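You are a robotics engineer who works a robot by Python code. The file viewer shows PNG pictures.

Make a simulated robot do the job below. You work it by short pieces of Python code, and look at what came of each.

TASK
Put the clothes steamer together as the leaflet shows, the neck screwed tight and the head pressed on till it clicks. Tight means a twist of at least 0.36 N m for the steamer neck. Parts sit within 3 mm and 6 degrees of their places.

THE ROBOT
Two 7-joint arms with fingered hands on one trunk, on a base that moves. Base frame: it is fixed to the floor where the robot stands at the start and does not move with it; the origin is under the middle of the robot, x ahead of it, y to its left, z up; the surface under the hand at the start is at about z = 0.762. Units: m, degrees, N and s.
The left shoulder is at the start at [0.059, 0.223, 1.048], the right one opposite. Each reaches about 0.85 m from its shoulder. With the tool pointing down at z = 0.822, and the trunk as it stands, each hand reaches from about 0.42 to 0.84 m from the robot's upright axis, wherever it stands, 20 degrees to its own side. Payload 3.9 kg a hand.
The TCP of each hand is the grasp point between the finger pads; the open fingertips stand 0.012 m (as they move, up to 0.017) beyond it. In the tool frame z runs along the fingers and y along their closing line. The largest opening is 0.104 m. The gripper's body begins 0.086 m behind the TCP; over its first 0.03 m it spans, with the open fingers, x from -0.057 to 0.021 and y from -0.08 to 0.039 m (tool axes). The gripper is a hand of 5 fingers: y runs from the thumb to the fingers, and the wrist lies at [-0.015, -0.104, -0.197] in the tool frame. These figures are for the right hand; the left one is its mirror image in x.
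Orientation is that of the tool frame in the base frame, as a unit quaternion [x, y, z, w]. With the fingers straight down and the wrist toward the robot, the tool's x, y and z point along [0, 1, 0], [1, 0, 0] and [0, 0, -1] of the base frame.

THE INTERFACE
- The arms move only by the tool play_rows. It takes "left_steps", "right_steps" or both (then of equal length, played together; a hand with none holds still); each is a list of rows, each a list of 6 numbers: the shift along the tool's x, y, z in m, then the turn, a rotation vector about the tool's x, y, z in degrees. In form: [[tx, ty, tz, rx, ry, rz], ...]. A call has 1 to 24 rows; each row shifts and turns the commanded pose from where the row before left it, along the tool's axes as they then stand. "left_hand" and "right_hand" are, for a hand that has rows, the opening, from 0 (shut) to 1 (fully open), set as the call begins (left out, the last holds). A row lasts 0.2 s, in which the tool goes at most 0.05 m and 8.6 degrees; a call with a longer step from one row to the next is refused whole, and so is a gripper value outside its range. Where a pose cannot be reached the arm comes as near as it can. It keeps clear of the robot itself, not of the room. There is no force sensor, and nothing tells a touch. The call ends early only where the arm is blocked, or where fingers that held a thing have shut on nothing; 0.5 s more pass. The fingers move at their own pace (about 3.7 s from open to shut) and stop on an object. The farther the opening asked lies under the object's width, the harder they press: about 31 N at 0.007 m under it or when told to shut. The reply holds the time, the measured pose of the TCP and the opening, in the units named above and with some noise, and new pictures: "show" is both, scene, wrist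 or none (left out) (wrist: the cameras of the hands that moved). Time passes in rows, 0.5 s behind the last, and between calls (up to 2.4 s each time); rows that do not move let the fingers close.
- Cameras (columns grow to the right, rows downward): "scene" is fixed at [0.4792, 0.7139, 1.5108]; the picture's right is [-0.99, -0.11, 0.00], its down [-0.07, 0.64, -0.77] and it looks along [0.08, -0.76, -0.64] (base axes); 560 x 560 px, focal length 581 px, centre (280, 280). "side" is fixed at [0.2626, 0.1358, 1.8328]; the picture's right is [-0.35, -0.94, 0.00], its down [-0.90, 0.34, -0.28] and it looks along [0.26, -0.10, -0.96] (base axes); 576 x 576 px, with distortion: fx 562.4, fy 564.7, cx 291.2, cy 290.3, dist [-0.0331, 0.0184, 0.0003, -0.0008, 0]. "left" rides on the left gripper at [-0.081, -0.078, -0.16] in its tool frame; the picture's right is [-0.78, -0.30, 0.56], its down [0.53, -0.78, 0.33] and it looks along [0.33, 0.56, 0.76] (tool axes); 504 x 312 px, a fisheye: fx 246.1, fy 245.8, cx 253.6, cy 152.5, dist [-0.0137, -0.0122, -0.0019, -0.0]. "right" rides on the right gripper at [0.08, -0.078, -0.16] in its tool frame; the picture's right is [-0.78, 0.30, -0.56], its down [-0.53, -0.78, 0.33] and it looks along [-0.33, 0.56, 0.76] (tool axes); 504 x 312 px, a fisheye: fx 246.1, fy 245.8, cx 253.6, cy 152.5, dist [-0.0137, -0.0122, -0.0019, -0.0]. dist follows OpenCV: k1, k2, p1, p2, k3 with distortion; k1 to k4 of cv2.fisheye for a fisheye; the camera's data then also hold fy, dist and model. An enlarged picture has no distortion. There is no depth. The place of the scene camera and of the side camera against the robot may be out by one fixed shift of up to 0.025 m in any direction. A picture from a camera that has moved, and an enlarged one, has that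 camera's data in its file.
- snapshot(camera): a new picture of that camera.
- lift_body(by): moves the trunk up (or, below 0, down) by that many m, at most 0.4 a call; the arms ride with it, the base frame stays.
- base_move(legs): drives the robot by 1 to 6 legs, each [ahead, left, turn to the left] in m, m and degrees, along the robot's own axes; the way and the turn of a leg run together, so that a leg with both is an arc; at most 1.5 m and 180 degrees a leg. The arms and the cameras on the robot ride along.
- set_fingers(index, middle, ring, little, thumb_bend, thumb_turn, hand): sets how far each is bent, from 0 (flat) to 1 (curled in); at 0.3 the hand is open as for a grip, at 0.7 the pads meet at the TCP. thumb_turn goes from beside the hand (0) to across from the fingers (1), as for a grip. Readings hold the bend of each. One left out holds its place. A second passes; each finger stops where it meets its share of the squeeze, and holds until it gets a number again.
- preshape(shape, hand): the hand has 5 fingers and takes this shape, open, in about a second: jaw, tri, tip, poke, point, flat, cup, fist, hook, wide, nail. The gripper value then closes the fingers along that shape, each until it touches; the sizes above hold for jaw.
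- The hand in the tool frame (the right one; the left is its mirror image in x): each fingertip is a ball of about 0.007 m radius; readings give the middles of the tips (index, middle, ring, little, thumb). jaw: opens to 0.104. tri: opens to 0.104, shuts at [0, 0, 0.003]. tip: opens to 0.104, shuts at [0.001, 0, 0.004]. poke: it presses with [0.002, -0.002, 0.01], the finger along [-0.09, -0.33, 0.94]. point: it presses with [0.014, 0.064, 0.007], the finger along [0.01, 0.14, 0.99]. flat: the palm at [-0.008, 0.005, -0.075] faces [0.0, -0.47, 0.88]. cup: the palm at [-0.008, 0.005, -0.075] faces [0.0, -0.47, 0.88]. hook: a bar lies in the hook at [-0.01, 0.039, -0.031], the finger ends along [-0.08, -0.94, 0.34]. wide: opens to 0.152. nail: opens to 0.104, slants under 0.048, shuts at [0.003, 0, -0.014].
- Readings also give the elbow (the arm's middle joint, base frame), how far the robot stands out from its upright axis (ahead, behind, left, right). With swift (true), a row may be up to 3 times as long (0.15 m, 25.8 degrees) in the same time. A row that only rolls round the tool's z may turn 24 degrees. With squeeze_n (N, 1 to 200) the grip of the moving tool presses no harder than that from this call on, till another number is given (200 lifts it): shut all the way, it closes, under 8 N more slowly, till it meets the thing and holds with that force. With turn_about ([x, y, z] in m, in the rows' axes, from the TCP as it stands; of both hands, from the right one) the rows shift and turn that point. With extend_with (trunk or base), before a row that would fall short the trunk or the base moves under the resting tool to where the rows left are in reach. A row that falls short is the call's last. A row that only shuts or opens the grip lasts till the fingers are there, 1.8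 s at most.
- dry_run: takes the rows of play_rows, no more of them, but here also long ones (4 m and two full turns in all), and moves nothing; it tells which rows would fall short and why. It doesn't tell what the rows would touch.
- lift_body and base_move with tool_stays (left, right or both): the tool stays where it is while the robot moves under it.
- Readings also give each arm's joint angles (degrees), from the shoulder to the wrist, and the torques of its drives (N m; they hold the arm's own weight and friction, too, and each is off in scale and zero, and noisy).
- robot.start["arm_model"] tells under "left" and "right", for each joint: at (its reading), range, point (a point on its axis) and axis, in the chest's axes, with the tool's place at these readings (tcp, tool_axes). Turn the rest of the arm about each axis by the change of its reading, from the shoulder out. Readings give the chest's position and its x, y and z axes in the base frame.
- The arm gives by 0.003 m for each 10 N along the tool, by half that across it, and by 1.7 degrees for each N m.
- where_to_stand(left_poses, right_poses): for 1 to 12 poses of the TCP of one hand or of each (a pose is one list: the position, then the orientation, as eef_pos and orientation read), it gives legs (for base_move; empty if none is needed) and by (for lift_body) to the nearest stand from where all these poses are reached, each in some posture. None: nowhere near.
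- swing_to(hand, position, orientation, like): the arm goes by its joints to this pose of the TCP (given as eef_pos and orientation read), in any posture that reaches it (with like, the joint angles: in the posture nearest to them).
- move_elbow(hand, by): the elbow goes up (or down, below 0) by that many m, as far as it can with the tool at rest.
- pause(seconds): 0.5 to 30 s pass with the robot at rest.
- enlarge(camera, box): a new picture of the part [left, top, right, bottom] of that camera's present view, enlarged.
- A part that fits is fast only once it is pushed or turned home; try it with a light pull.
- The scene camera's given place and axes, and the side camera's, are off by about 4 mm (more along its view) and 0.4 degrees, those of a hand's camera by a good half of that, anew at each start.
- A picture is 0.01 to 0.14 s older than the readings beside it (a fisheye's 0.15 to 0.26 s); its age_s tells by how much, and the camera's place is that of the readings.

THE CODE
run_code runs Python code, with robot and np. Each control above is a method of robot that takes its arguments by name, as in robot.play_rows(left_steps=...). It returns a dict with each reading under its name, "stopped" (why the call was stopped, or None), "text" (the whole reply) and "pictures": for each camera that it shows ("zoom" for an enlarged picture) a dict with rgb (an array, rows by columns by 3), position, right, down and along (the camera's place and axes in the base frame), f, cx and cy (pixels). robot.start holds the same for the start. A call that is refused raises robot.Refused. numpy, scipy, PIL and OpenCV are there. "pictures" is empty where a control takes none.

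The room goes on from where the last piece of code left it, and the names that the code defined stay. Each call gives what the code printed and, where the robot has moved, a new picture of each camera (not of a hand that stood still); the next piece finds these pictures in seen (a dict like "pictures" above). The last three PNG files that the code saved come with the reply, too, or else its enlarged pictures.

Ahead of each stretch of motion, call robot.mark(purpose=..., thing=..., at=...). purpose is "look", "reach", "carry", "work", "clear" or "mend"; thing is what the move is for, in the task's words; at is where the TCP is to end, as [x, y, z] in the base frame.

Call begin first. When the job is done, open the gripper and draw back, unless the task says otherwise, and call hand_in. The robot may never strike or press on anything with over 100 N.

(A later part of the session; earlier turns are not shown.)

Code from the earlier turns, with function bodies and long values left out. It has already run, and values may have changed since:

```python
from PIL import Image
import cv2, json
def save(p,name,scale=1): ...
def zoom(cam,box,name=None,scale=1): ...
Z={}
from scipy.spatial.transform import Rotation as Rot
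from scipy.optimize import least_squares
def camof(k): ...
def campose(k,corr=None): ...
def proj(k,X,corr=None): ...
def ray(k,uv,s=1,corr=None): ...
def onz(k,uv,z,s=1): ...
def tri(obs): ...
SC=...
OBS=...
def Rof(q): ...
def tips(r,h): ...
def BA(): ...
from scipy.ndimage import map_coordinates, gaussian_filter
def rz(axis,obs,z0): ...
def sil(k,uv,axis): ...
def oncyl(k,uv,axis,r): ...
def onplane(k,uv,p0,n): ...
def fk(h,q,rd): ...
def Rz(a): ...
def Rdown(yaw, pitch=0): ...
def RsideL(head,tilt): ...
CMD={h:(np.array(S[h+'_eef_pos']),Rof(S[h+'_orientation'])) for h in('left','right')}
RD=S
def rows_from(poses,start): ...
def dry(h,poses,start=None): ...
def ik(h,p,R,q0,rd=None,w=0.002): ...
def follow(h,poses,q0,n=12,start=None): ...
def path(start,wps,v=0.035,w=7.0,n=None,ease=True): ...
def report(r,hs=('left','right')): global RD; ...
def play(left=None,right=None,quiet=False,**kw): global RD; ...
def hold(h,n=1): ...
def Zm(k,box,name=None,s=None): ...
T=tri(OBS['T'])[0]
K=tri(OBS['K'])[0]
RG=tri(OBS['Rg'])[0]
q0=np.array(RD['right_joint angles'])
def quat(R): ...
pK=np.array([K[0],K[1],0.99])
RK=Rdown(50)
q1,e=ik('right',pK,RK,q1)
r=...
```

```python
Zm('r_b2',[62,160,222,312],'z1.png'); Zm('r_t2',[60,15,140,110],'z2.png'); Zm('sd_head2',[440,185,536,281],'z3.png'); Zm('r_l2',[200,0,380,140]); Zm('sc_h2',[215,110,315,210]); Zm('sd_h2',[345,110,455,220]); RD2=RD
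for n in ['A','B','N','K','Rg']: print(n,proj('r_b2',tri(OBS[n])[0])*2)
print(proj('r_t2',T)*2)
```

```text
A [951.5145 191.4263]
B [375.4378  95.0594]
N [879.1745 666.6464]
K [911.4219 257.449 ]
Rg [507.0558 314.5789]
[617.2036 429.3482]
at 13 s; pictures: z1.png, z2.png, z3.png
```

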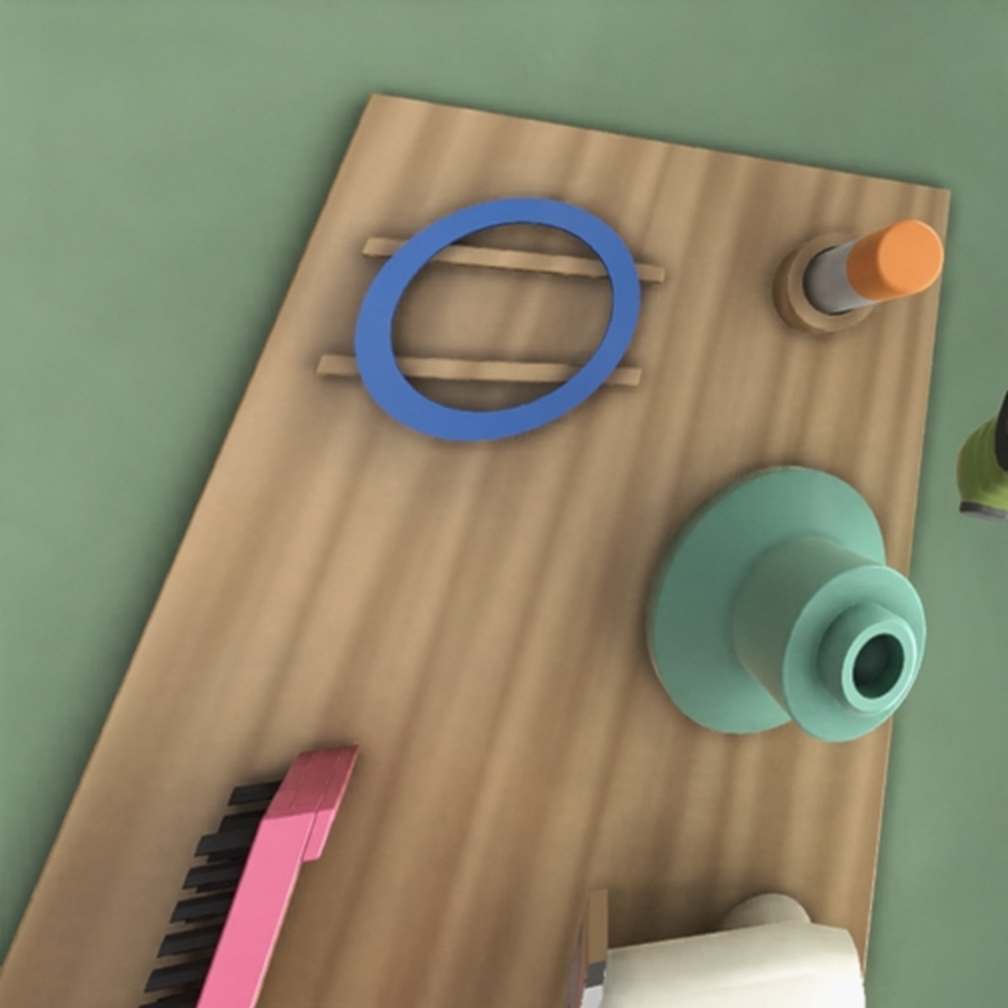

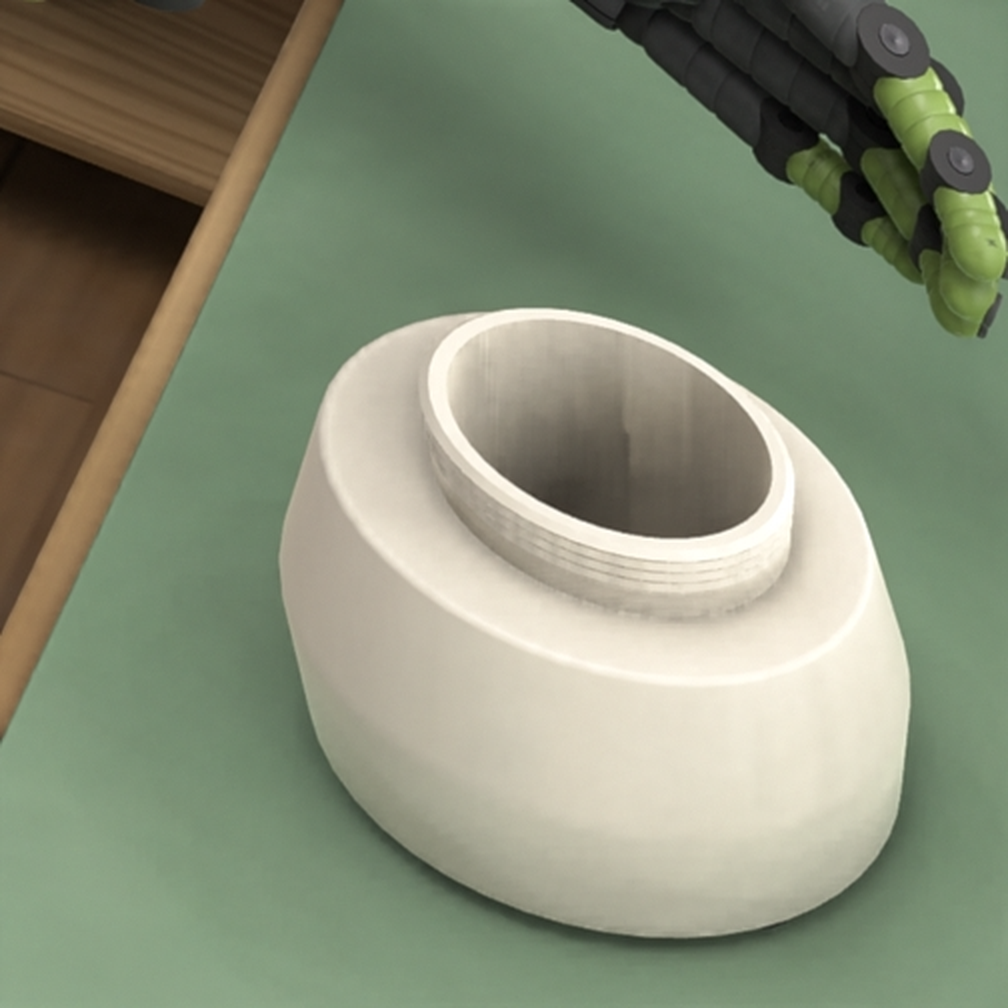

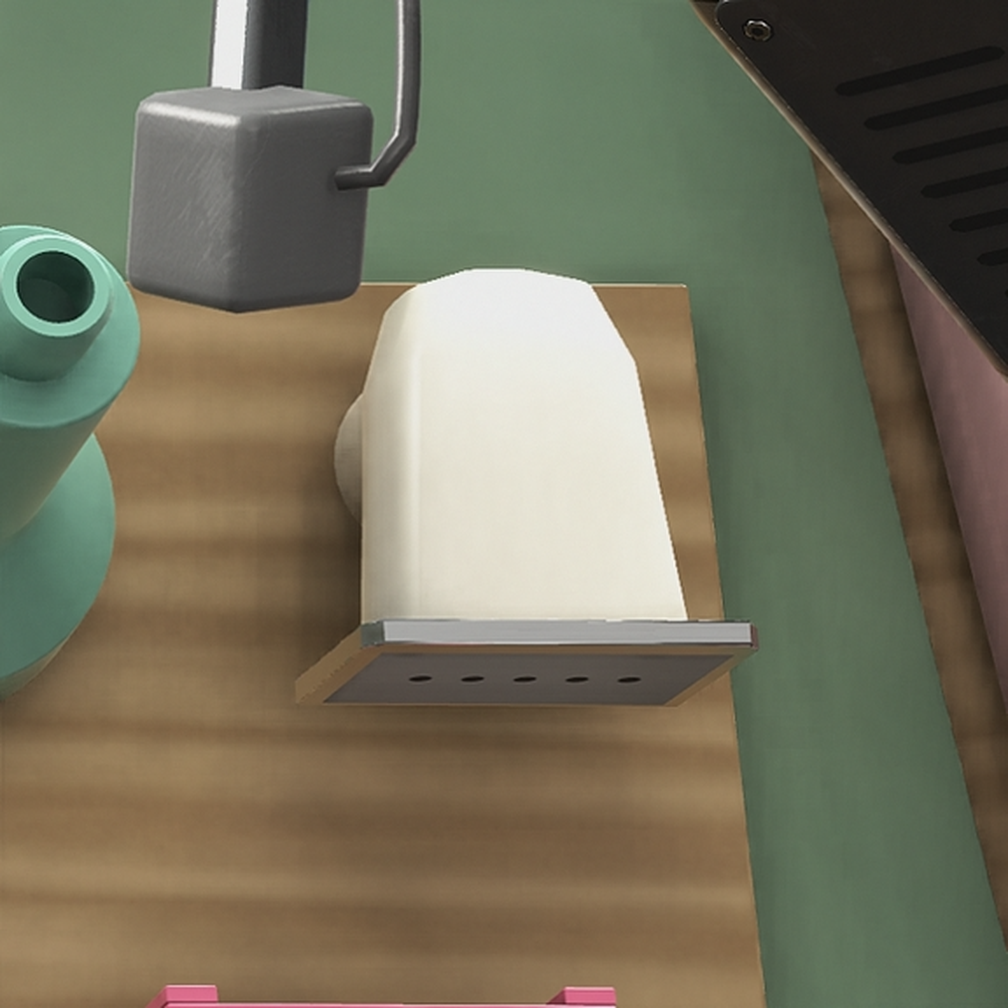

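```python
for n,uv in {'A':(951,190),'B':(373,94),'N':(879,666),'K':(910,257)}.items(): OBS[n]['r_b2']=uv
print('well',rz(T,{'sd_tank':[(437,525),(572,525),(503,464),(455,482),(553,482)]},0.78),rz(T,{'sd_tank':[(415,502),(587,502),(500,418)]},0.8),rz(T,{'sd_tank':[(500,359),(370,445),(630,440)]},0.8))
Kg=onz('r_b2',(910,257),0.8765,2); print(Kg,K)
g=np.array([Kg[0],Kg[1],0.874])+RK[:,0]*0.0006
robot.mark(purpose='reach',thing='steamer cartridge',at=g.tolist())
r=play(right=path(CMD['right'],[(g,RK)],n=9),right_hand=0.45); print(r['right_fingertips'])
r=play(right=hold('right',1),right_hand=0,squeeze_n=12); print(r['right_fingertips'])
Zm('r_c',[200,150,310,260],'z1.png'); Zm('sc_c',[220,195,316,291],'z2.png')
```

```text
well (array([0.0123, 0.7889]), array([ 0.5, -0.4, -0.4,  0.5, -0.4])) (array([0.0154, 0.8104]), array([ 0.4, -0.3, -0.1])) (array([0.0251, 0.815 ]), array([-0.1,  0.3, -0.2]))
[ 0.6083 -0.1798  0.8765] [ 0.6087 -0.18    0.8767]
t 14.8 stopped: None chest [0.0211, 0.0011, 1.0546]
  right [0.6082, -0.1793, 0.8749] err mm [0.3 0.1 0.9] deg [-0.11  0.04  0.12] gap 0.0473 bend [0.53, 0.52, 0.95, 0.96, 0.51, 1.0]
    q [79.9, 39.7, -53.1, 84.0, 79.9, -75.1, -13.8] tq [16.37, 3.03, 6.97, 2.69, 0.11, 1.05, 0.0]
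[[0.008, 0.0305, 0.0042], [-0.0094, 0.0296, 0.0037], [-0.0244, -0.0068, -0.055], [-0.0359, -0.008, -0.0616], [0.0003, -0.0308, 0.0023]]
t 17.1 stopped: None chest [0.0211, 0.0011, 1.0546]
  right [0.6081, -0.1791, 0.8746] err mm [0.2 0.3 0.6] deg [-0.11  0.04  0.12] gap 0.018 bend [0.66, 0.64, 0.98, 0.99, 0.63, 1.0]
    q [79.9, 39.7, -53.1, 84.0, 79.9, -75.2, -13.8] tq [16.83, 3.22, 6.81, 2.55, 0.19, 1.04, -0.05]
[[0.0082, 0.0145, 0.0037], [-0.0089, 0.0147, 0.0042], [-0.0254, -0.0069, -0.0603], [-0.0359, -0.0063, -0.0658], [0.0011, -0.0167, 0.0031]]
at 17 s; pictures: scene, right, side, z1.png, z2.png
```

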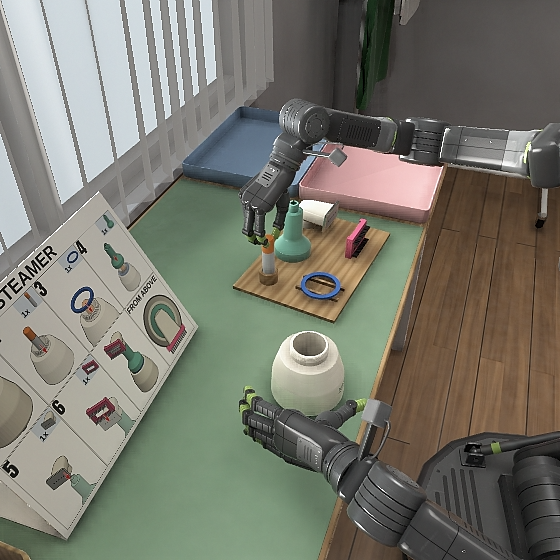

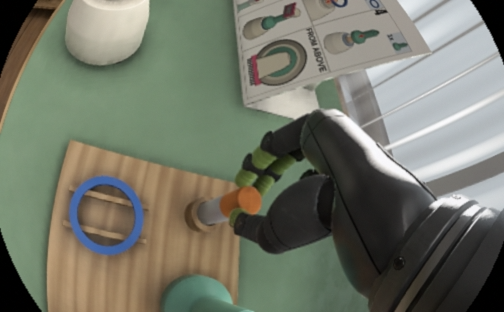

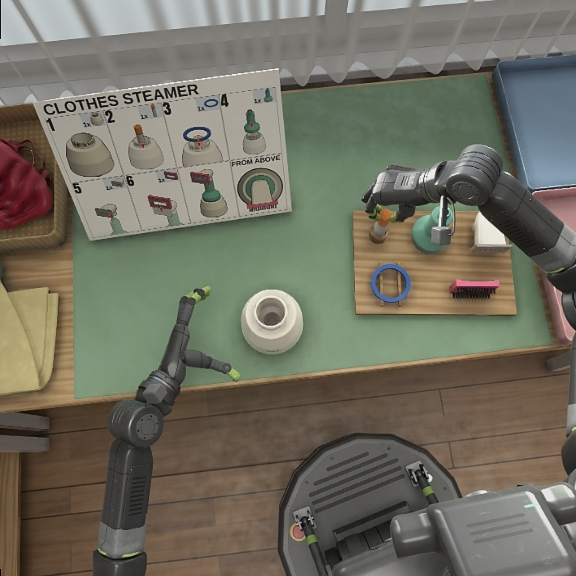

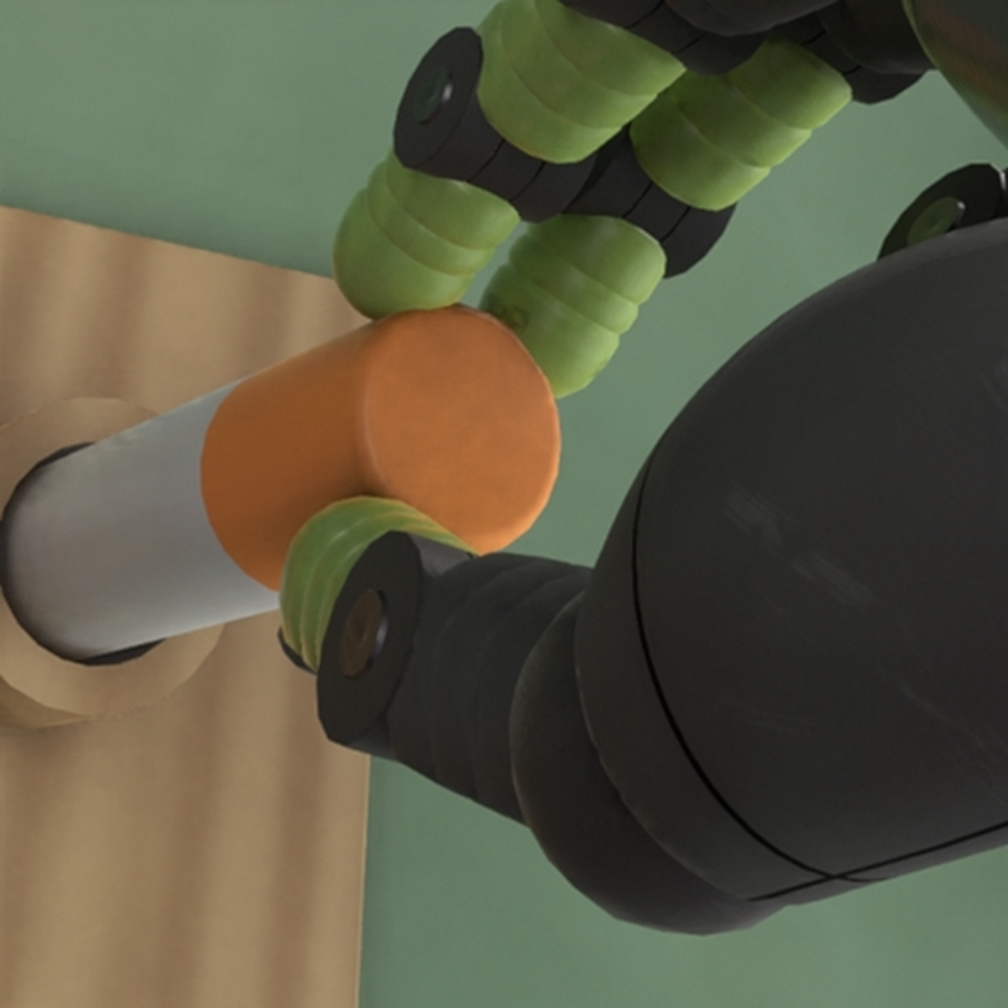

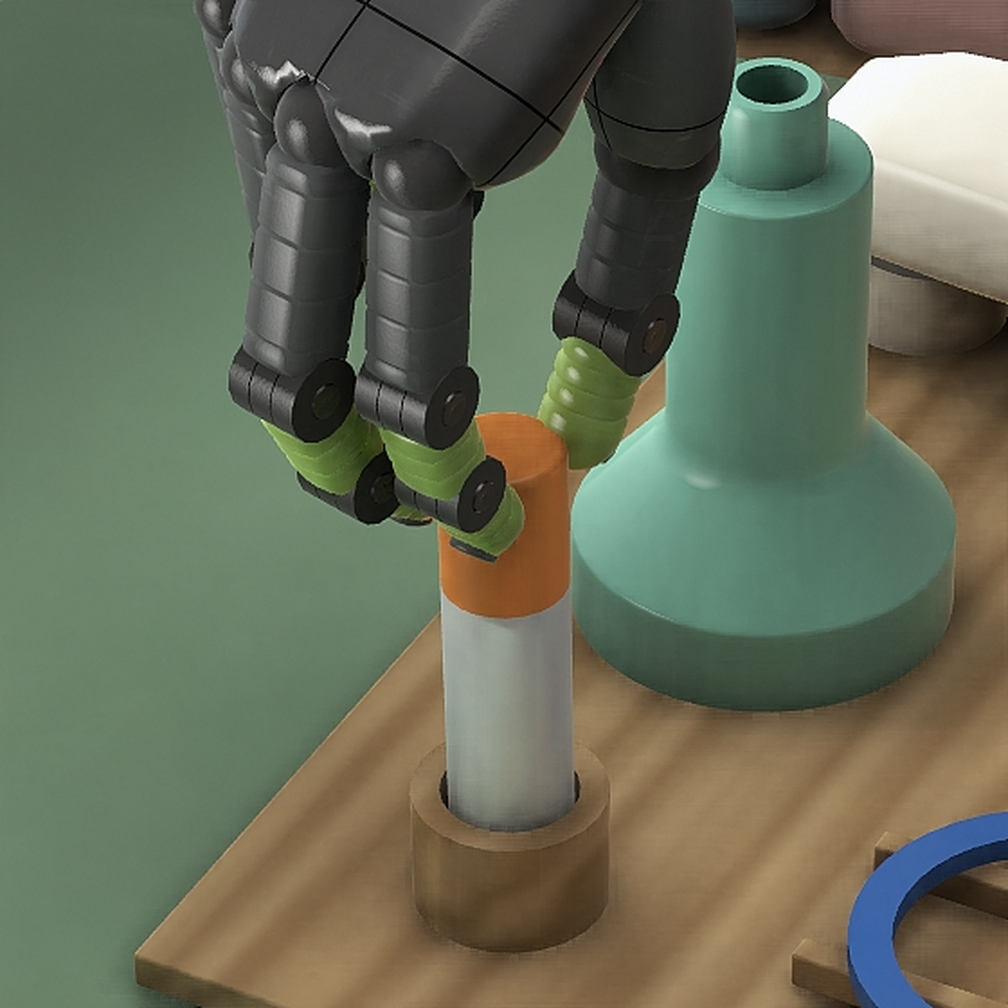

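```python
Zm('r_ring3',[55,135,160,265]); Zm('sd_c',[345,165,441,261])
up=np.array([T[0],T[1],0.987])
robot.mark(purpose='carry',thing='steamer cartridge',at=[T[0],T[1],0.891])
ps=path(CMD['right'],[(g+[0,0,0.02],RK),(g+[0,0,0.04],RK),(g+[-0.015,0.04,0.105],RK),(np.array([0.535,0.02,1.003]),RK),(up,RK)],v=0.024)
r=play(right=ps)
Zm('r_c',[150,140,280,270],'z1.png'); Zm('sc_c',[255,255,375,375],'z2.png'); Zm('l_c',[290,100,440,230],'z3.png')
```

```text
t 21.0 stopped: None chest [0.0207, 0.0018, 1.0541]
  right [0.5125, 0.0845, 0.9872] err mm [1.1 0.4 0.2] deg [-0.25 -0.03  0.12] gap 0.0173 bend [0.65, 0.64, 1.0, 1.0, 0.63, 1.0]
    q [97.3, 10.2, -61.3, 90.6, 70.3, -85.1, 25.5] tq [16.88, 0.91, 6.81, 0.91, -0.3, 1.08, -0.02]
at 21 s; pictures: scene, right, side, z1.png, z2.png, z3.png
```

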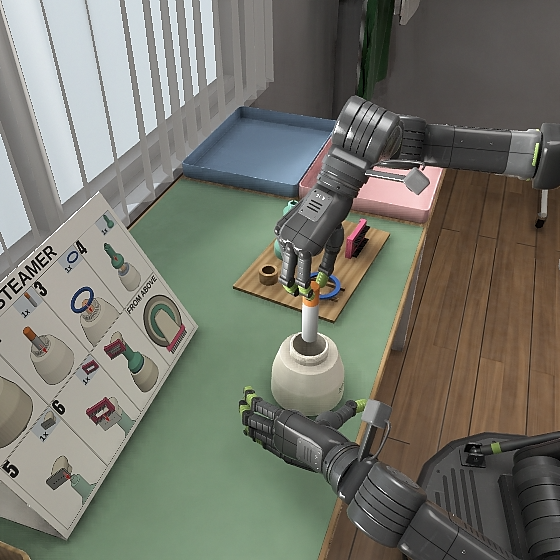

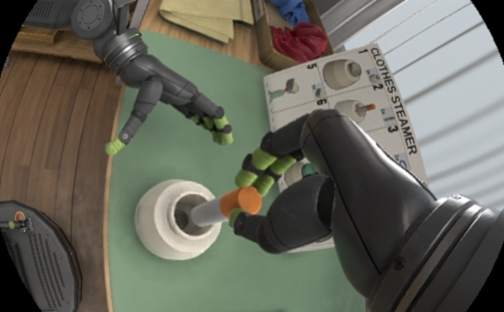

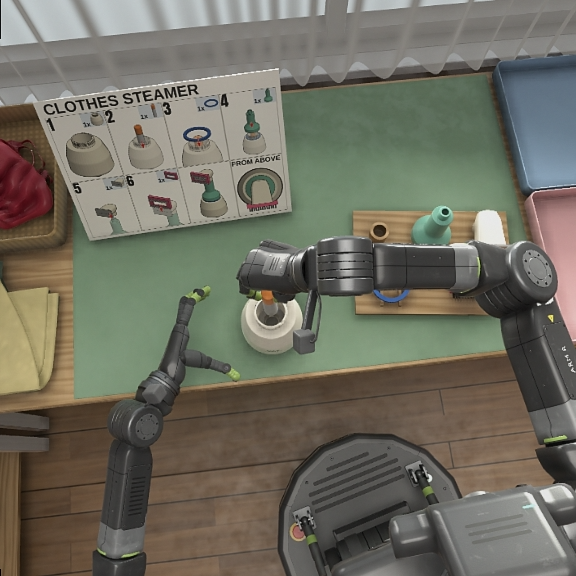

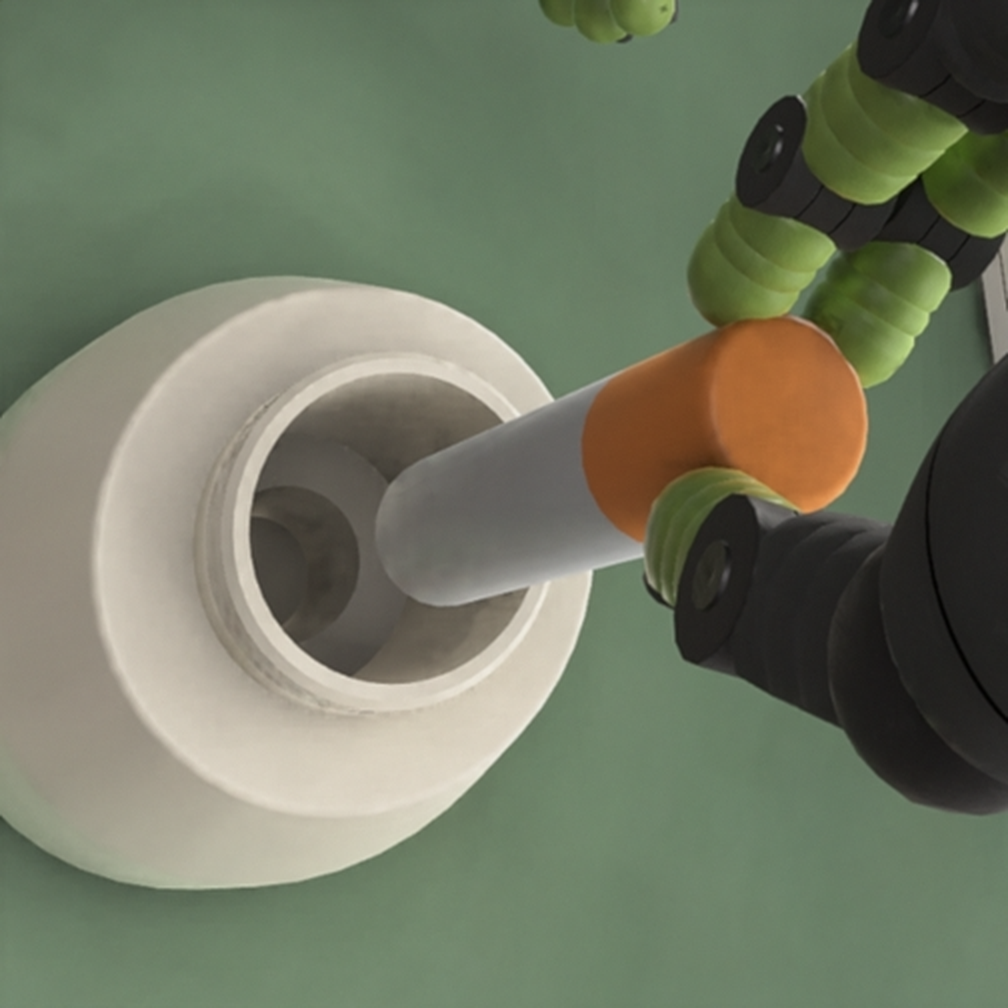

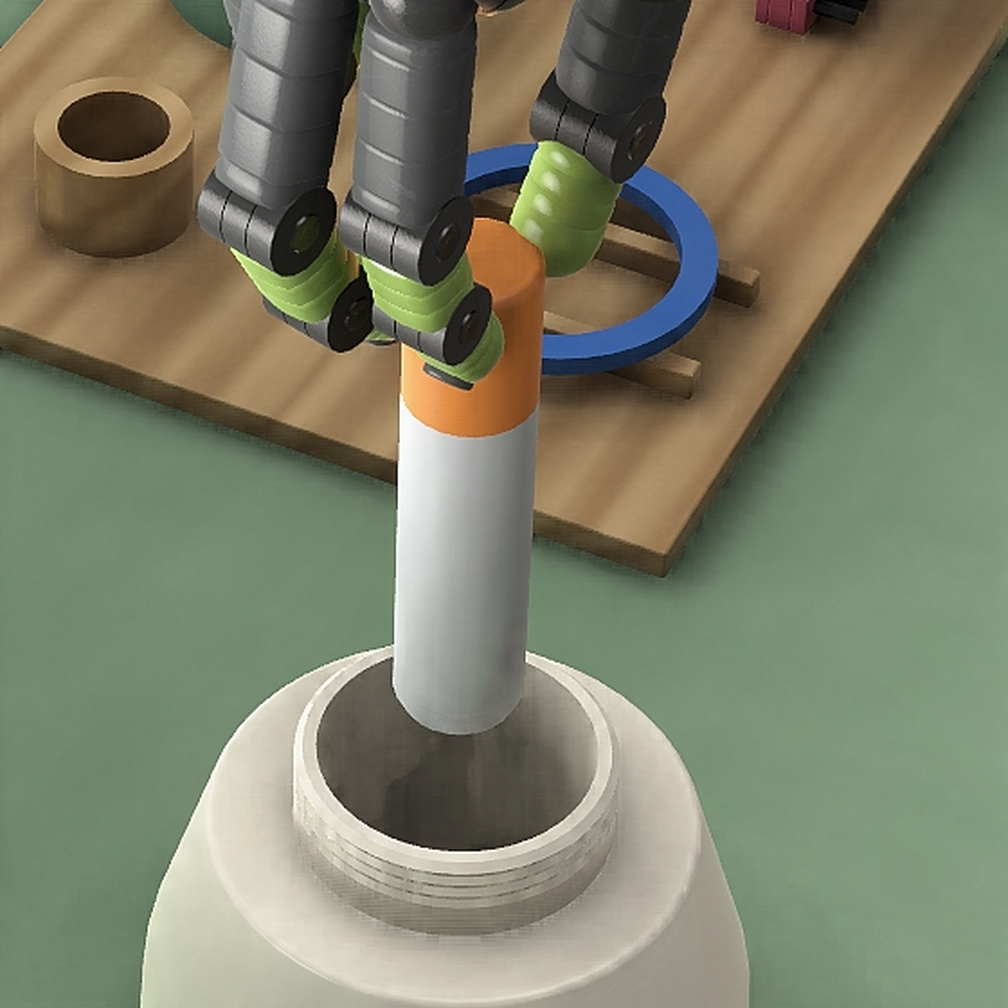

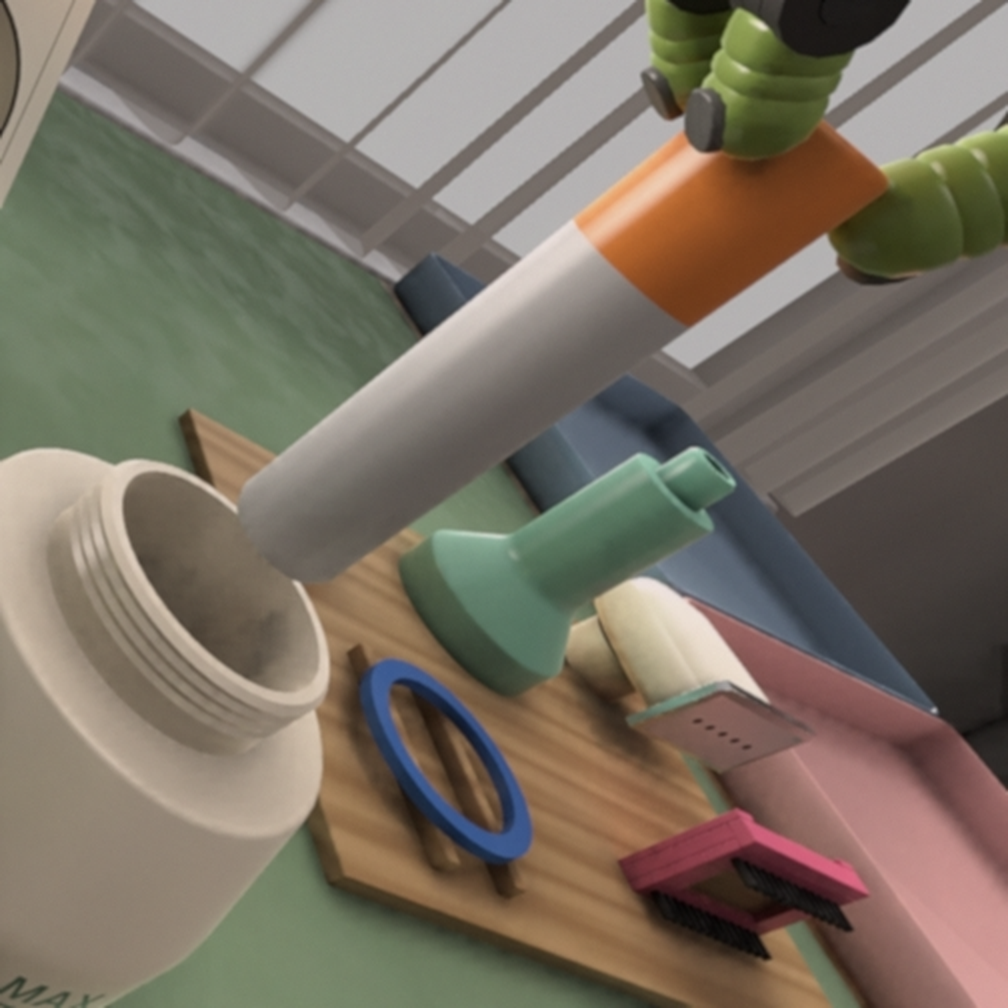

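```python
def cylfit(obs,c0,r0,zref):
    rs=[ray(k,uv,SC[k]) for k,L in obs.items() for uv in L]
    def res(x):
        a=np.array([x[2],x[3],1.]); a/=np.linalg.norm(a); c=np.array([x[0],x[1],zref]); out=[]
        for o,d in rs:
            n=np.cross(a,d); n/=np.linalg.norm(n); out.append(abs((o-c)@n)-x[4])
        return np.array(out)*1000
    s=least_squares(res,[c0[0],c0[1],0,0,r0],x_scale=[.001,.001,.01,.01,.001]); return s.x,s.fun.round(2)
print(cylfit({'r_c':[(440,451),(605,379),(470,601),(640,555)],'sc_c':[(400,400),(393,680),(540,400),(524,690)],'l_c':[(575,220),(260,471),(687,324),(340,574)]},T,0.012,0.885))
print(T,onz('r_c',(396,528),0.8735,2))
def circ(c,r,n=72,ax=None,a0=0,a1=360):
    a=np.radians(np.linspace(a0,a1,n,endpoint=(a1-a0<360))); P=np.stack([r*np.cos(a),r*np.sin(a),0*a],1)
    if ax is not None: P=P@Rot.from_rotvec([-ax[1],ax[0],0]).as_matrix().T
    return np.array(c)+P
def edges(k,P,w=4,thr=6,sign=0):
    im=gaussian_filter(Z[k]['rgb'].astype(float),(0.7,0.7,0)); H=im.shape[0]; W=im.shape[1]
    uv=proj(k,P); t=np.gradient(uv,axis=0); t/=np.linalg.norm(t,axis=1)[:,None]; nn=np.stack([t[:,1],-t[:,0]],1)
    s=np.arange(-w-1,w+1.01,0.25); out=[]
    for u,n_,t_ in zip(uv,nn,t):
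        if not(w+3<u[0]<W-w-3 and w+3<u[1]<H-w-3): continue
        pr=0
        for off in(-1,0,1):
            q=u+s[:,None]*n_+off*t_-0.5
            pr=pr+np.stack([map_coordinates(im[...,c],[q[:,1],q[:,0]],order=1) for c in range(3)],1)/3
        g=np.linalg.norm(pr[6:]-pr[:-6],axis=1)/1.5; ss=s[3:-3]; i=np.argmax(g)
        if g[i]<thr or i<2 or i>len(g)-3: continue
        lo,hi=max(i-4,0),min(i+5,len(g)); ww=np.clip(g[lo:hi]-0.6*g[i],0,None)
        out.append(u+n_*(ww@ss[lo:hi])/ww.sum())
    return np.array(out).reshape(-1,2)
def rays(k,uv,corr=None):
    pos,R=campose(k,corr); p=Z[k]
    d=np.stack([(uv[:,0]-p['cx'])/p['f'],(uv[:,1]-p['cy'])/p['f'],np.ones(len(uv))],1)@R.T; return pos,d/np.linalg.norm(d,axis=1)[:,None]
def circres(o,d,c,r,a=np.array([0,0,1.])):
    P=o+d*(((c-o)@a)/(d@a))[:,None]; v=P-c; rho=np.linalg.norm(v,axis=1); e=v/rho[:,None]; t=np.cross(a,e)
    n=np.cross(d,t); n/=np.linalg.norm(n,axis=1)[:,None]
    return (rho-r)*np.abs((n*e).sum(1))
def fitcirc(ks,c,r,w=(4,2.5,2),fixr=False,fixz=False,tilt=False,ax=(0,0),rng={},verbose=True):
    x=np.array([*c,r,*ax],float); free=[0,1]+([] if fixz else [2])+([] if fixr else [3])+([4,5] if tilt else [])
    for ww in w:
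        E={k:edges(k,circ(x[:3],x[3],90,x[4:],*rng.get(k,(0,360))),ww) for k in ks}; RS={k:rays(k,E[k]) for k in ks if len(E[k])}
        def res(y):
            xx=x.copy(); xx[free]=y; a=np.array([xx[4],xx[5],1]); a/=np.linalg.norm(a)
            return np.concatenate([circres(*RS[k],xx[:3],xx[3],a) for k in RS])*1000
        s=least_squares(res,x[free],loss='cauchy',f_scale=0.25,x_scale=0.001); x[free]=s.x
    if verbose: print(ks,(x[:4]*1000).round(2),np.degrees(x[4:]).round(2),'med',np.median(abs(s.fun)).round(2),len(s.fun))
    return x,E
def overlay(k,curves,name,pts=None):
    s=SC[k]; im=np.array(Image.fromarray(Z[k]['rgb'].astype(np.uint8)).resize((int(Z[k]['rgb'].shape[1]*s),int(Z[k]['rgb'].shape[0]*s)),Image.LANCZOS))
    for P in curves: cv2.polylines(im,[((proj(k,P)*s-0.5)*16).astype(np.int32)],False,(255,0,0),1,cv2.LINE_AA,4)
    if pts is not None:
        for u in pts: cv2.circle(im,tuple(((u*s-0.5)*16).astype(int).tolist()),24,(255,255,0),-1,cv2.LINE_AA,4)
    Image.fromarray(im).save(name)
TK=['sc_tank','l_tank','r_tank','sd_tank','l_tank3','r_t2','r_c','l_c']
xt,ET=fitcirc(TK,T,0.0256)
for k in TK: fitcirc([k],xt[:3],xt[3],fixz=True)
RKs=['sd_ring','sc_ring','r_ring','r_b2','r_ring3','l_board','l_tank2']
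xr,ER=fitcirc(RKs,RG,0.0307)
for k in RKs: fitcirc([k],xr[:3],xr[3],fixz=True)
```

```text
(array([0.5123, 0.0853, 0.0087, 0.01  , 0.0117]), array([ 0.07, -0.21,  0.28,  0.13, -0.23, -0.23,  0.71,  0.47, -0.03,  0.41, -1.04, -0.32]))
[0.5114 0.0841 0.8735] [0.5096 0.0879 0.8735]
['sc_tank', 'l_tank', 'r_tank', 'sd_tank', 'l_tank3', 'r_t2', 'r_c', 'l_c'] [511.69  84.23 873.37  25.7 ] [0. 0.] med 0.11 490
['sc_tank'] [511.74  84.18 873.37  25.71] [0. 0.] med 0.02 90
['l_tank'] [512.25  84.59 873.37  25.56] [0. 0.] med 0.01 90
['r_tank'] [511.9   84.01 873.37  25.7 ] [0. 0.] med 0.05 89
['sd_tank'] [511.5   84.22 873.37  25.72] [0. 0.] med 0.01 90
['l_tank3'] [510.85  86.06 873.37  25.65] [0. 0.] med 0.11 37
['r_t2'] [511.6   84.32 873.37  25.68] [0. 0.] med 0.05 90
['r_c'] [510.92  84.69 873.37  25.83] [0. 0.] med 0.15 36
['l_c'] [510.67  88.81 873.37  26.07] [0. 0.] med 0.17 50
['sd_ring', 'sc_ring', 'r_ring', 'r_b2', 'r_ring3', 'l_board', 'l_tank2'] [ 504.06 -160.81  786.16   30.41] [0. 0.] med 0.2 523
['sd_ring'] [ 504.11 -160.91  786.16   30.44] [0. 0.] med 0.02 90
['sc_ring'] [ 504.04 -160.95  786.16   30.4 ] [0. 0.] med 0.03 90
['r_ring'] [ 502.41 -159.66  786.16   30.41] [0. 0.] med 0.02 90
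['r_b2'] [ 503.72 -160.58  786.16   30.4 ] [0. 0.] med 0.06 90
['r_ring3'] [ 505.26 -161.1   786.16   30.12] [0. 0.] med 0.04 86
['l_board'] [ 504.59 -160.59  786.16   30.14] [0. 0.] med 0.05 90
['l_tank2'] [ 503.27 -159.07  786.16   30.12] [0. 0.] med 0.05 90
at 21 s; pictures: none, as the robot has not moved
```

```python
T=np.array([0.5116,0.0842,0.8734]); RG=np.array([0.5041,-0.1609,0.7862])
def enh(k,box,name,lo=None,hi=None,out=1000):
    s=SC[k]; b=[int(v/s) for v in box]; a=Z[k]['rgb'][b[1]:b[3],b[0]:b[2]].astype(float)
    lo=np.percentile(a,1) if lo is None else lo; hi=np.percentile(a,70) if hi is None else hi
    a=np.clip((a-lo)/(hi-lo),0,1)*255; Image.fromarray(a.astype(np.uint8)).resize((out,int(out*a.shape[0]/a.shape[1])),Image.BICUBIC).save(name)
enh('l_tank',[280,310,530,560],'z1.png'); enh('sd_tank',[380,380,630,630],'z2.png')
Zm('sd_c2',[224,262,320,358],'z3.png')
for c,r in(([T[0],T[1],0.814],0.0256),([T[0],T[1],0.809],0.0155),([T[0],T[1],0.79],0.0125)):
    fitcirc(['l_tank','sd_tank'],c,r,w=(3,2,2))
```

```text
['l_tank', 'sd_tank'] [511.01  84.38 817.24  25.18] [0. 0.] med 0.24 83
['l_tank', 'sd_tank'] [511.65  84.37 811.02  15.28] [0. 0.] med 0.25 145
['l_tank', 'sd_tank'] [511.66  84.42 789.11  12.  ] [0. 0.] med 0.23 84
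at 21 s; pictures: z1.png, z2.png, z3.png
```

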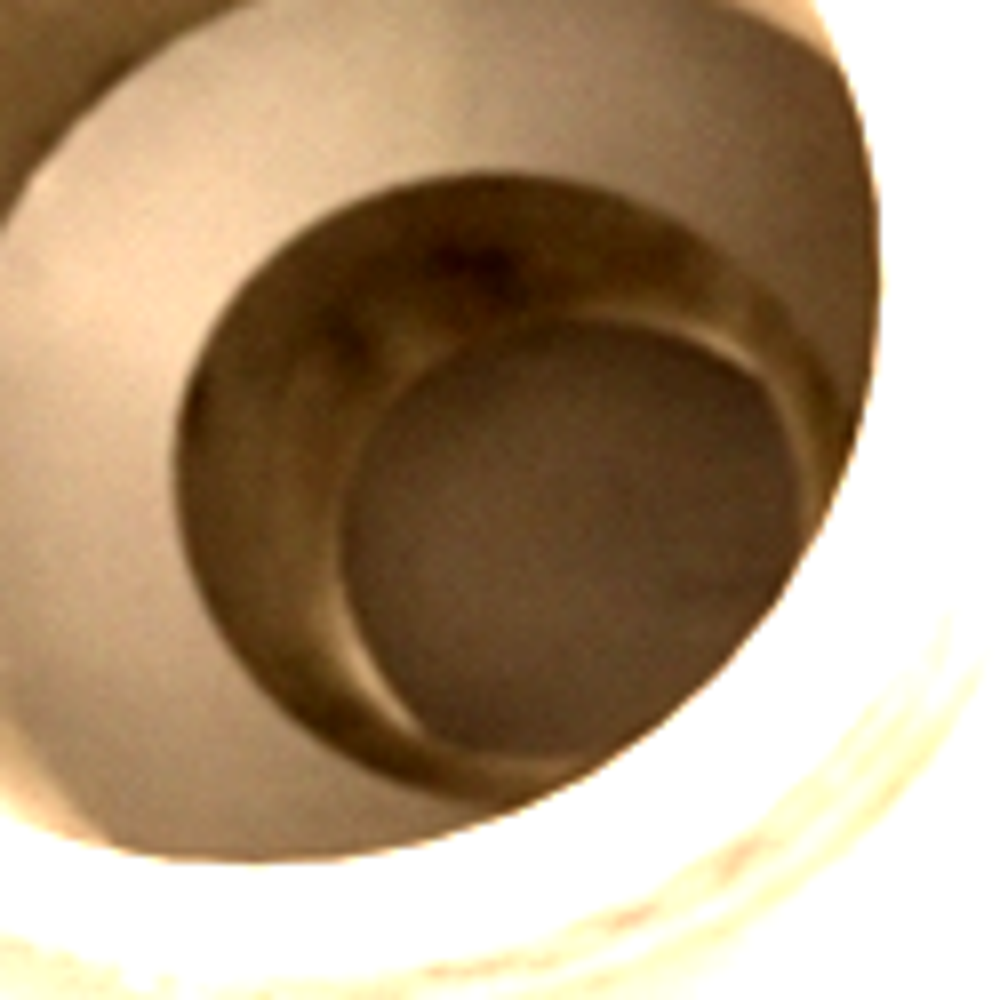

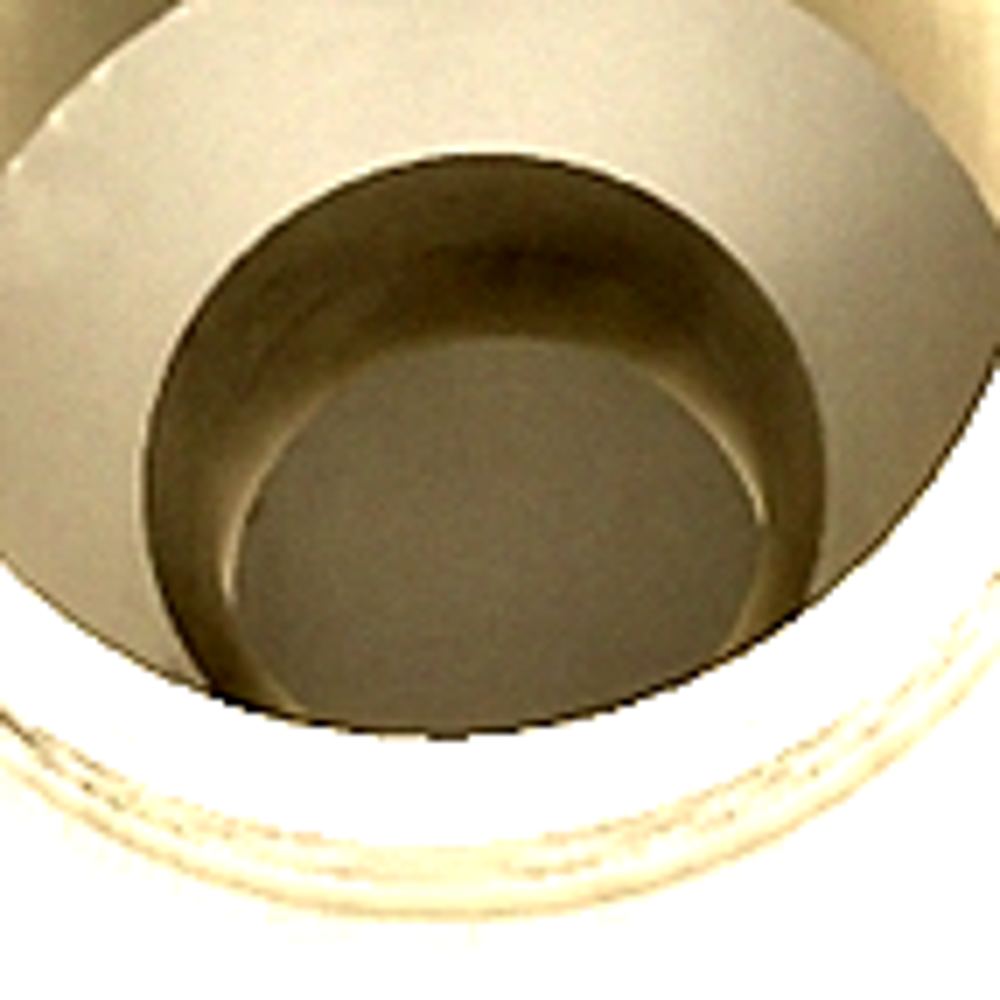

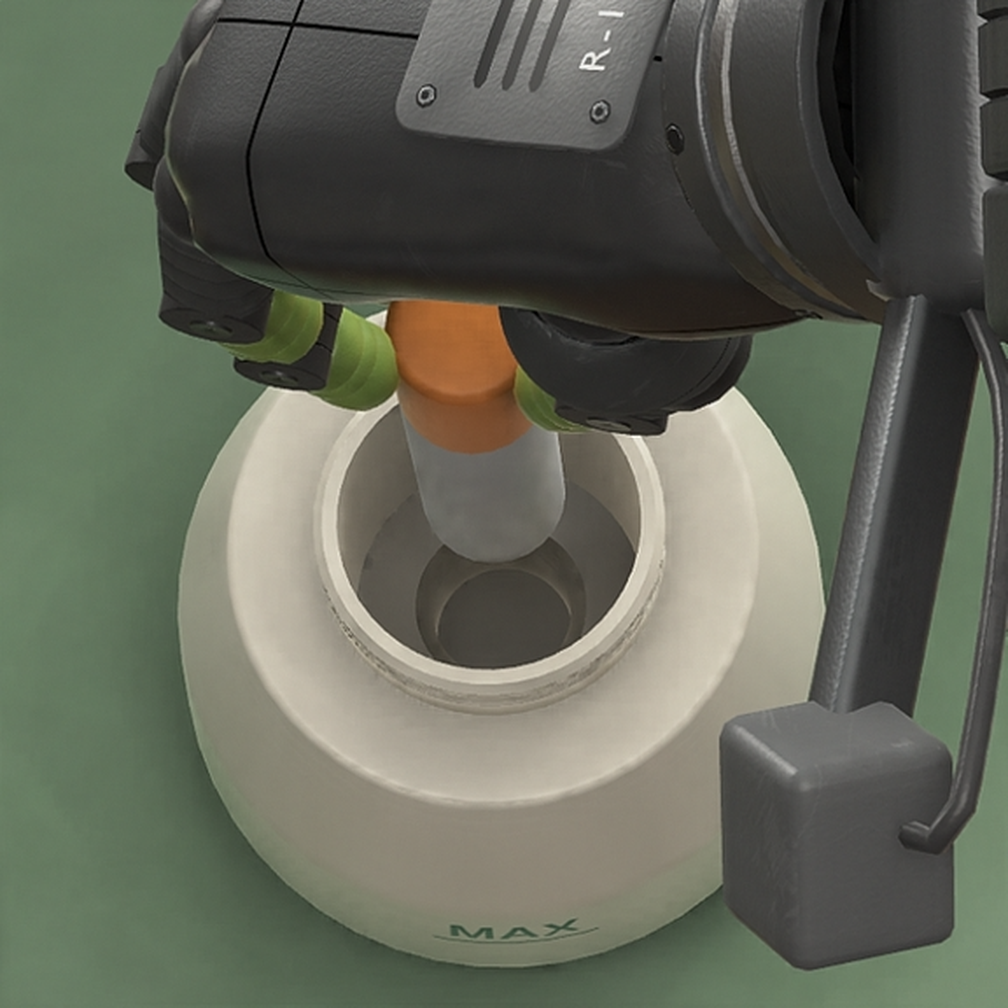

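```python
x,f=cylfit({'sd_c2':[(404,420),(423,505),(560,440),(565,485)],'sc_c':[(400,400),(393,680),(540,400),(524,690)]},T,0.012,0.885); print(x,f)
def wrench(h,r,r0):
    p,R,P,A=fk(h,r[h+'_joint angles'],r); J=np.concatenate([np.cross(A,p-P),A],1)
    d=np.array(r[h+'_joint torques'])-np.array(r0[h+'_joint torques']); w=1/np.array([.5,.4,.3,.3,.07,.06,.04])
    return np.linalg.lstsq(J*w[:,None],d*w,rcond=None)[0].round(2)
r0=RD
tg=up+[-0.0008,-0.0008,0]; tg[2]=0.8905
r=play(right=path(CMD['right'],[(tg+[0,0,0.05],RK),(tg+[0,0,0.012],RK)],n=6)+[(tg+[0,0,d],RK) for d in(0.007,0.003,0)])
print(wrench('right',r,r0),r['right_fingertips'])
Zm('r_c2',[150,140,280,270],'z1.png'); Zm('l_c2',[280,120,410,240],'z2.png')
```

```text
[0.5121 0.0825 0.0071 0.0048 0.012 ] [ 0.03  0.    0.07 -0.04  0.05 -0.09  0.04 -0.08]
t 23.1 stopped: None chest [0.0207, 0.0018, 1.0541]
  right [0.5129, 0.0836, 0.8919] err mm [2.3 0.3 1.4] deg [-0.11  0.04  0.12] gap 0.0173 bend [0.65, 0.64, 1.0, 1.0, 0.63, 1.0]
    q [86.7, 13.3, -66.4, 95.9, 61.9, -78.0, 26.3] tq [16.49, 0.93, 6.78, 1.85, -0.31, 0.92, -0.05]
[-3.99 -2.29 -0.53  0.35 -0.78 -0.25] [[0.0078, 0.0139, 0.004], [-0.0089, 0.0147, 0.0042], [-0.0258, -0.0037, -0.0664], [-0.0367, -0.006, -0.0707], [0.0011, -0.0167, 0.0031]]
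at 23 s; pictures: scene, right, side, z1.png, z2.png
```

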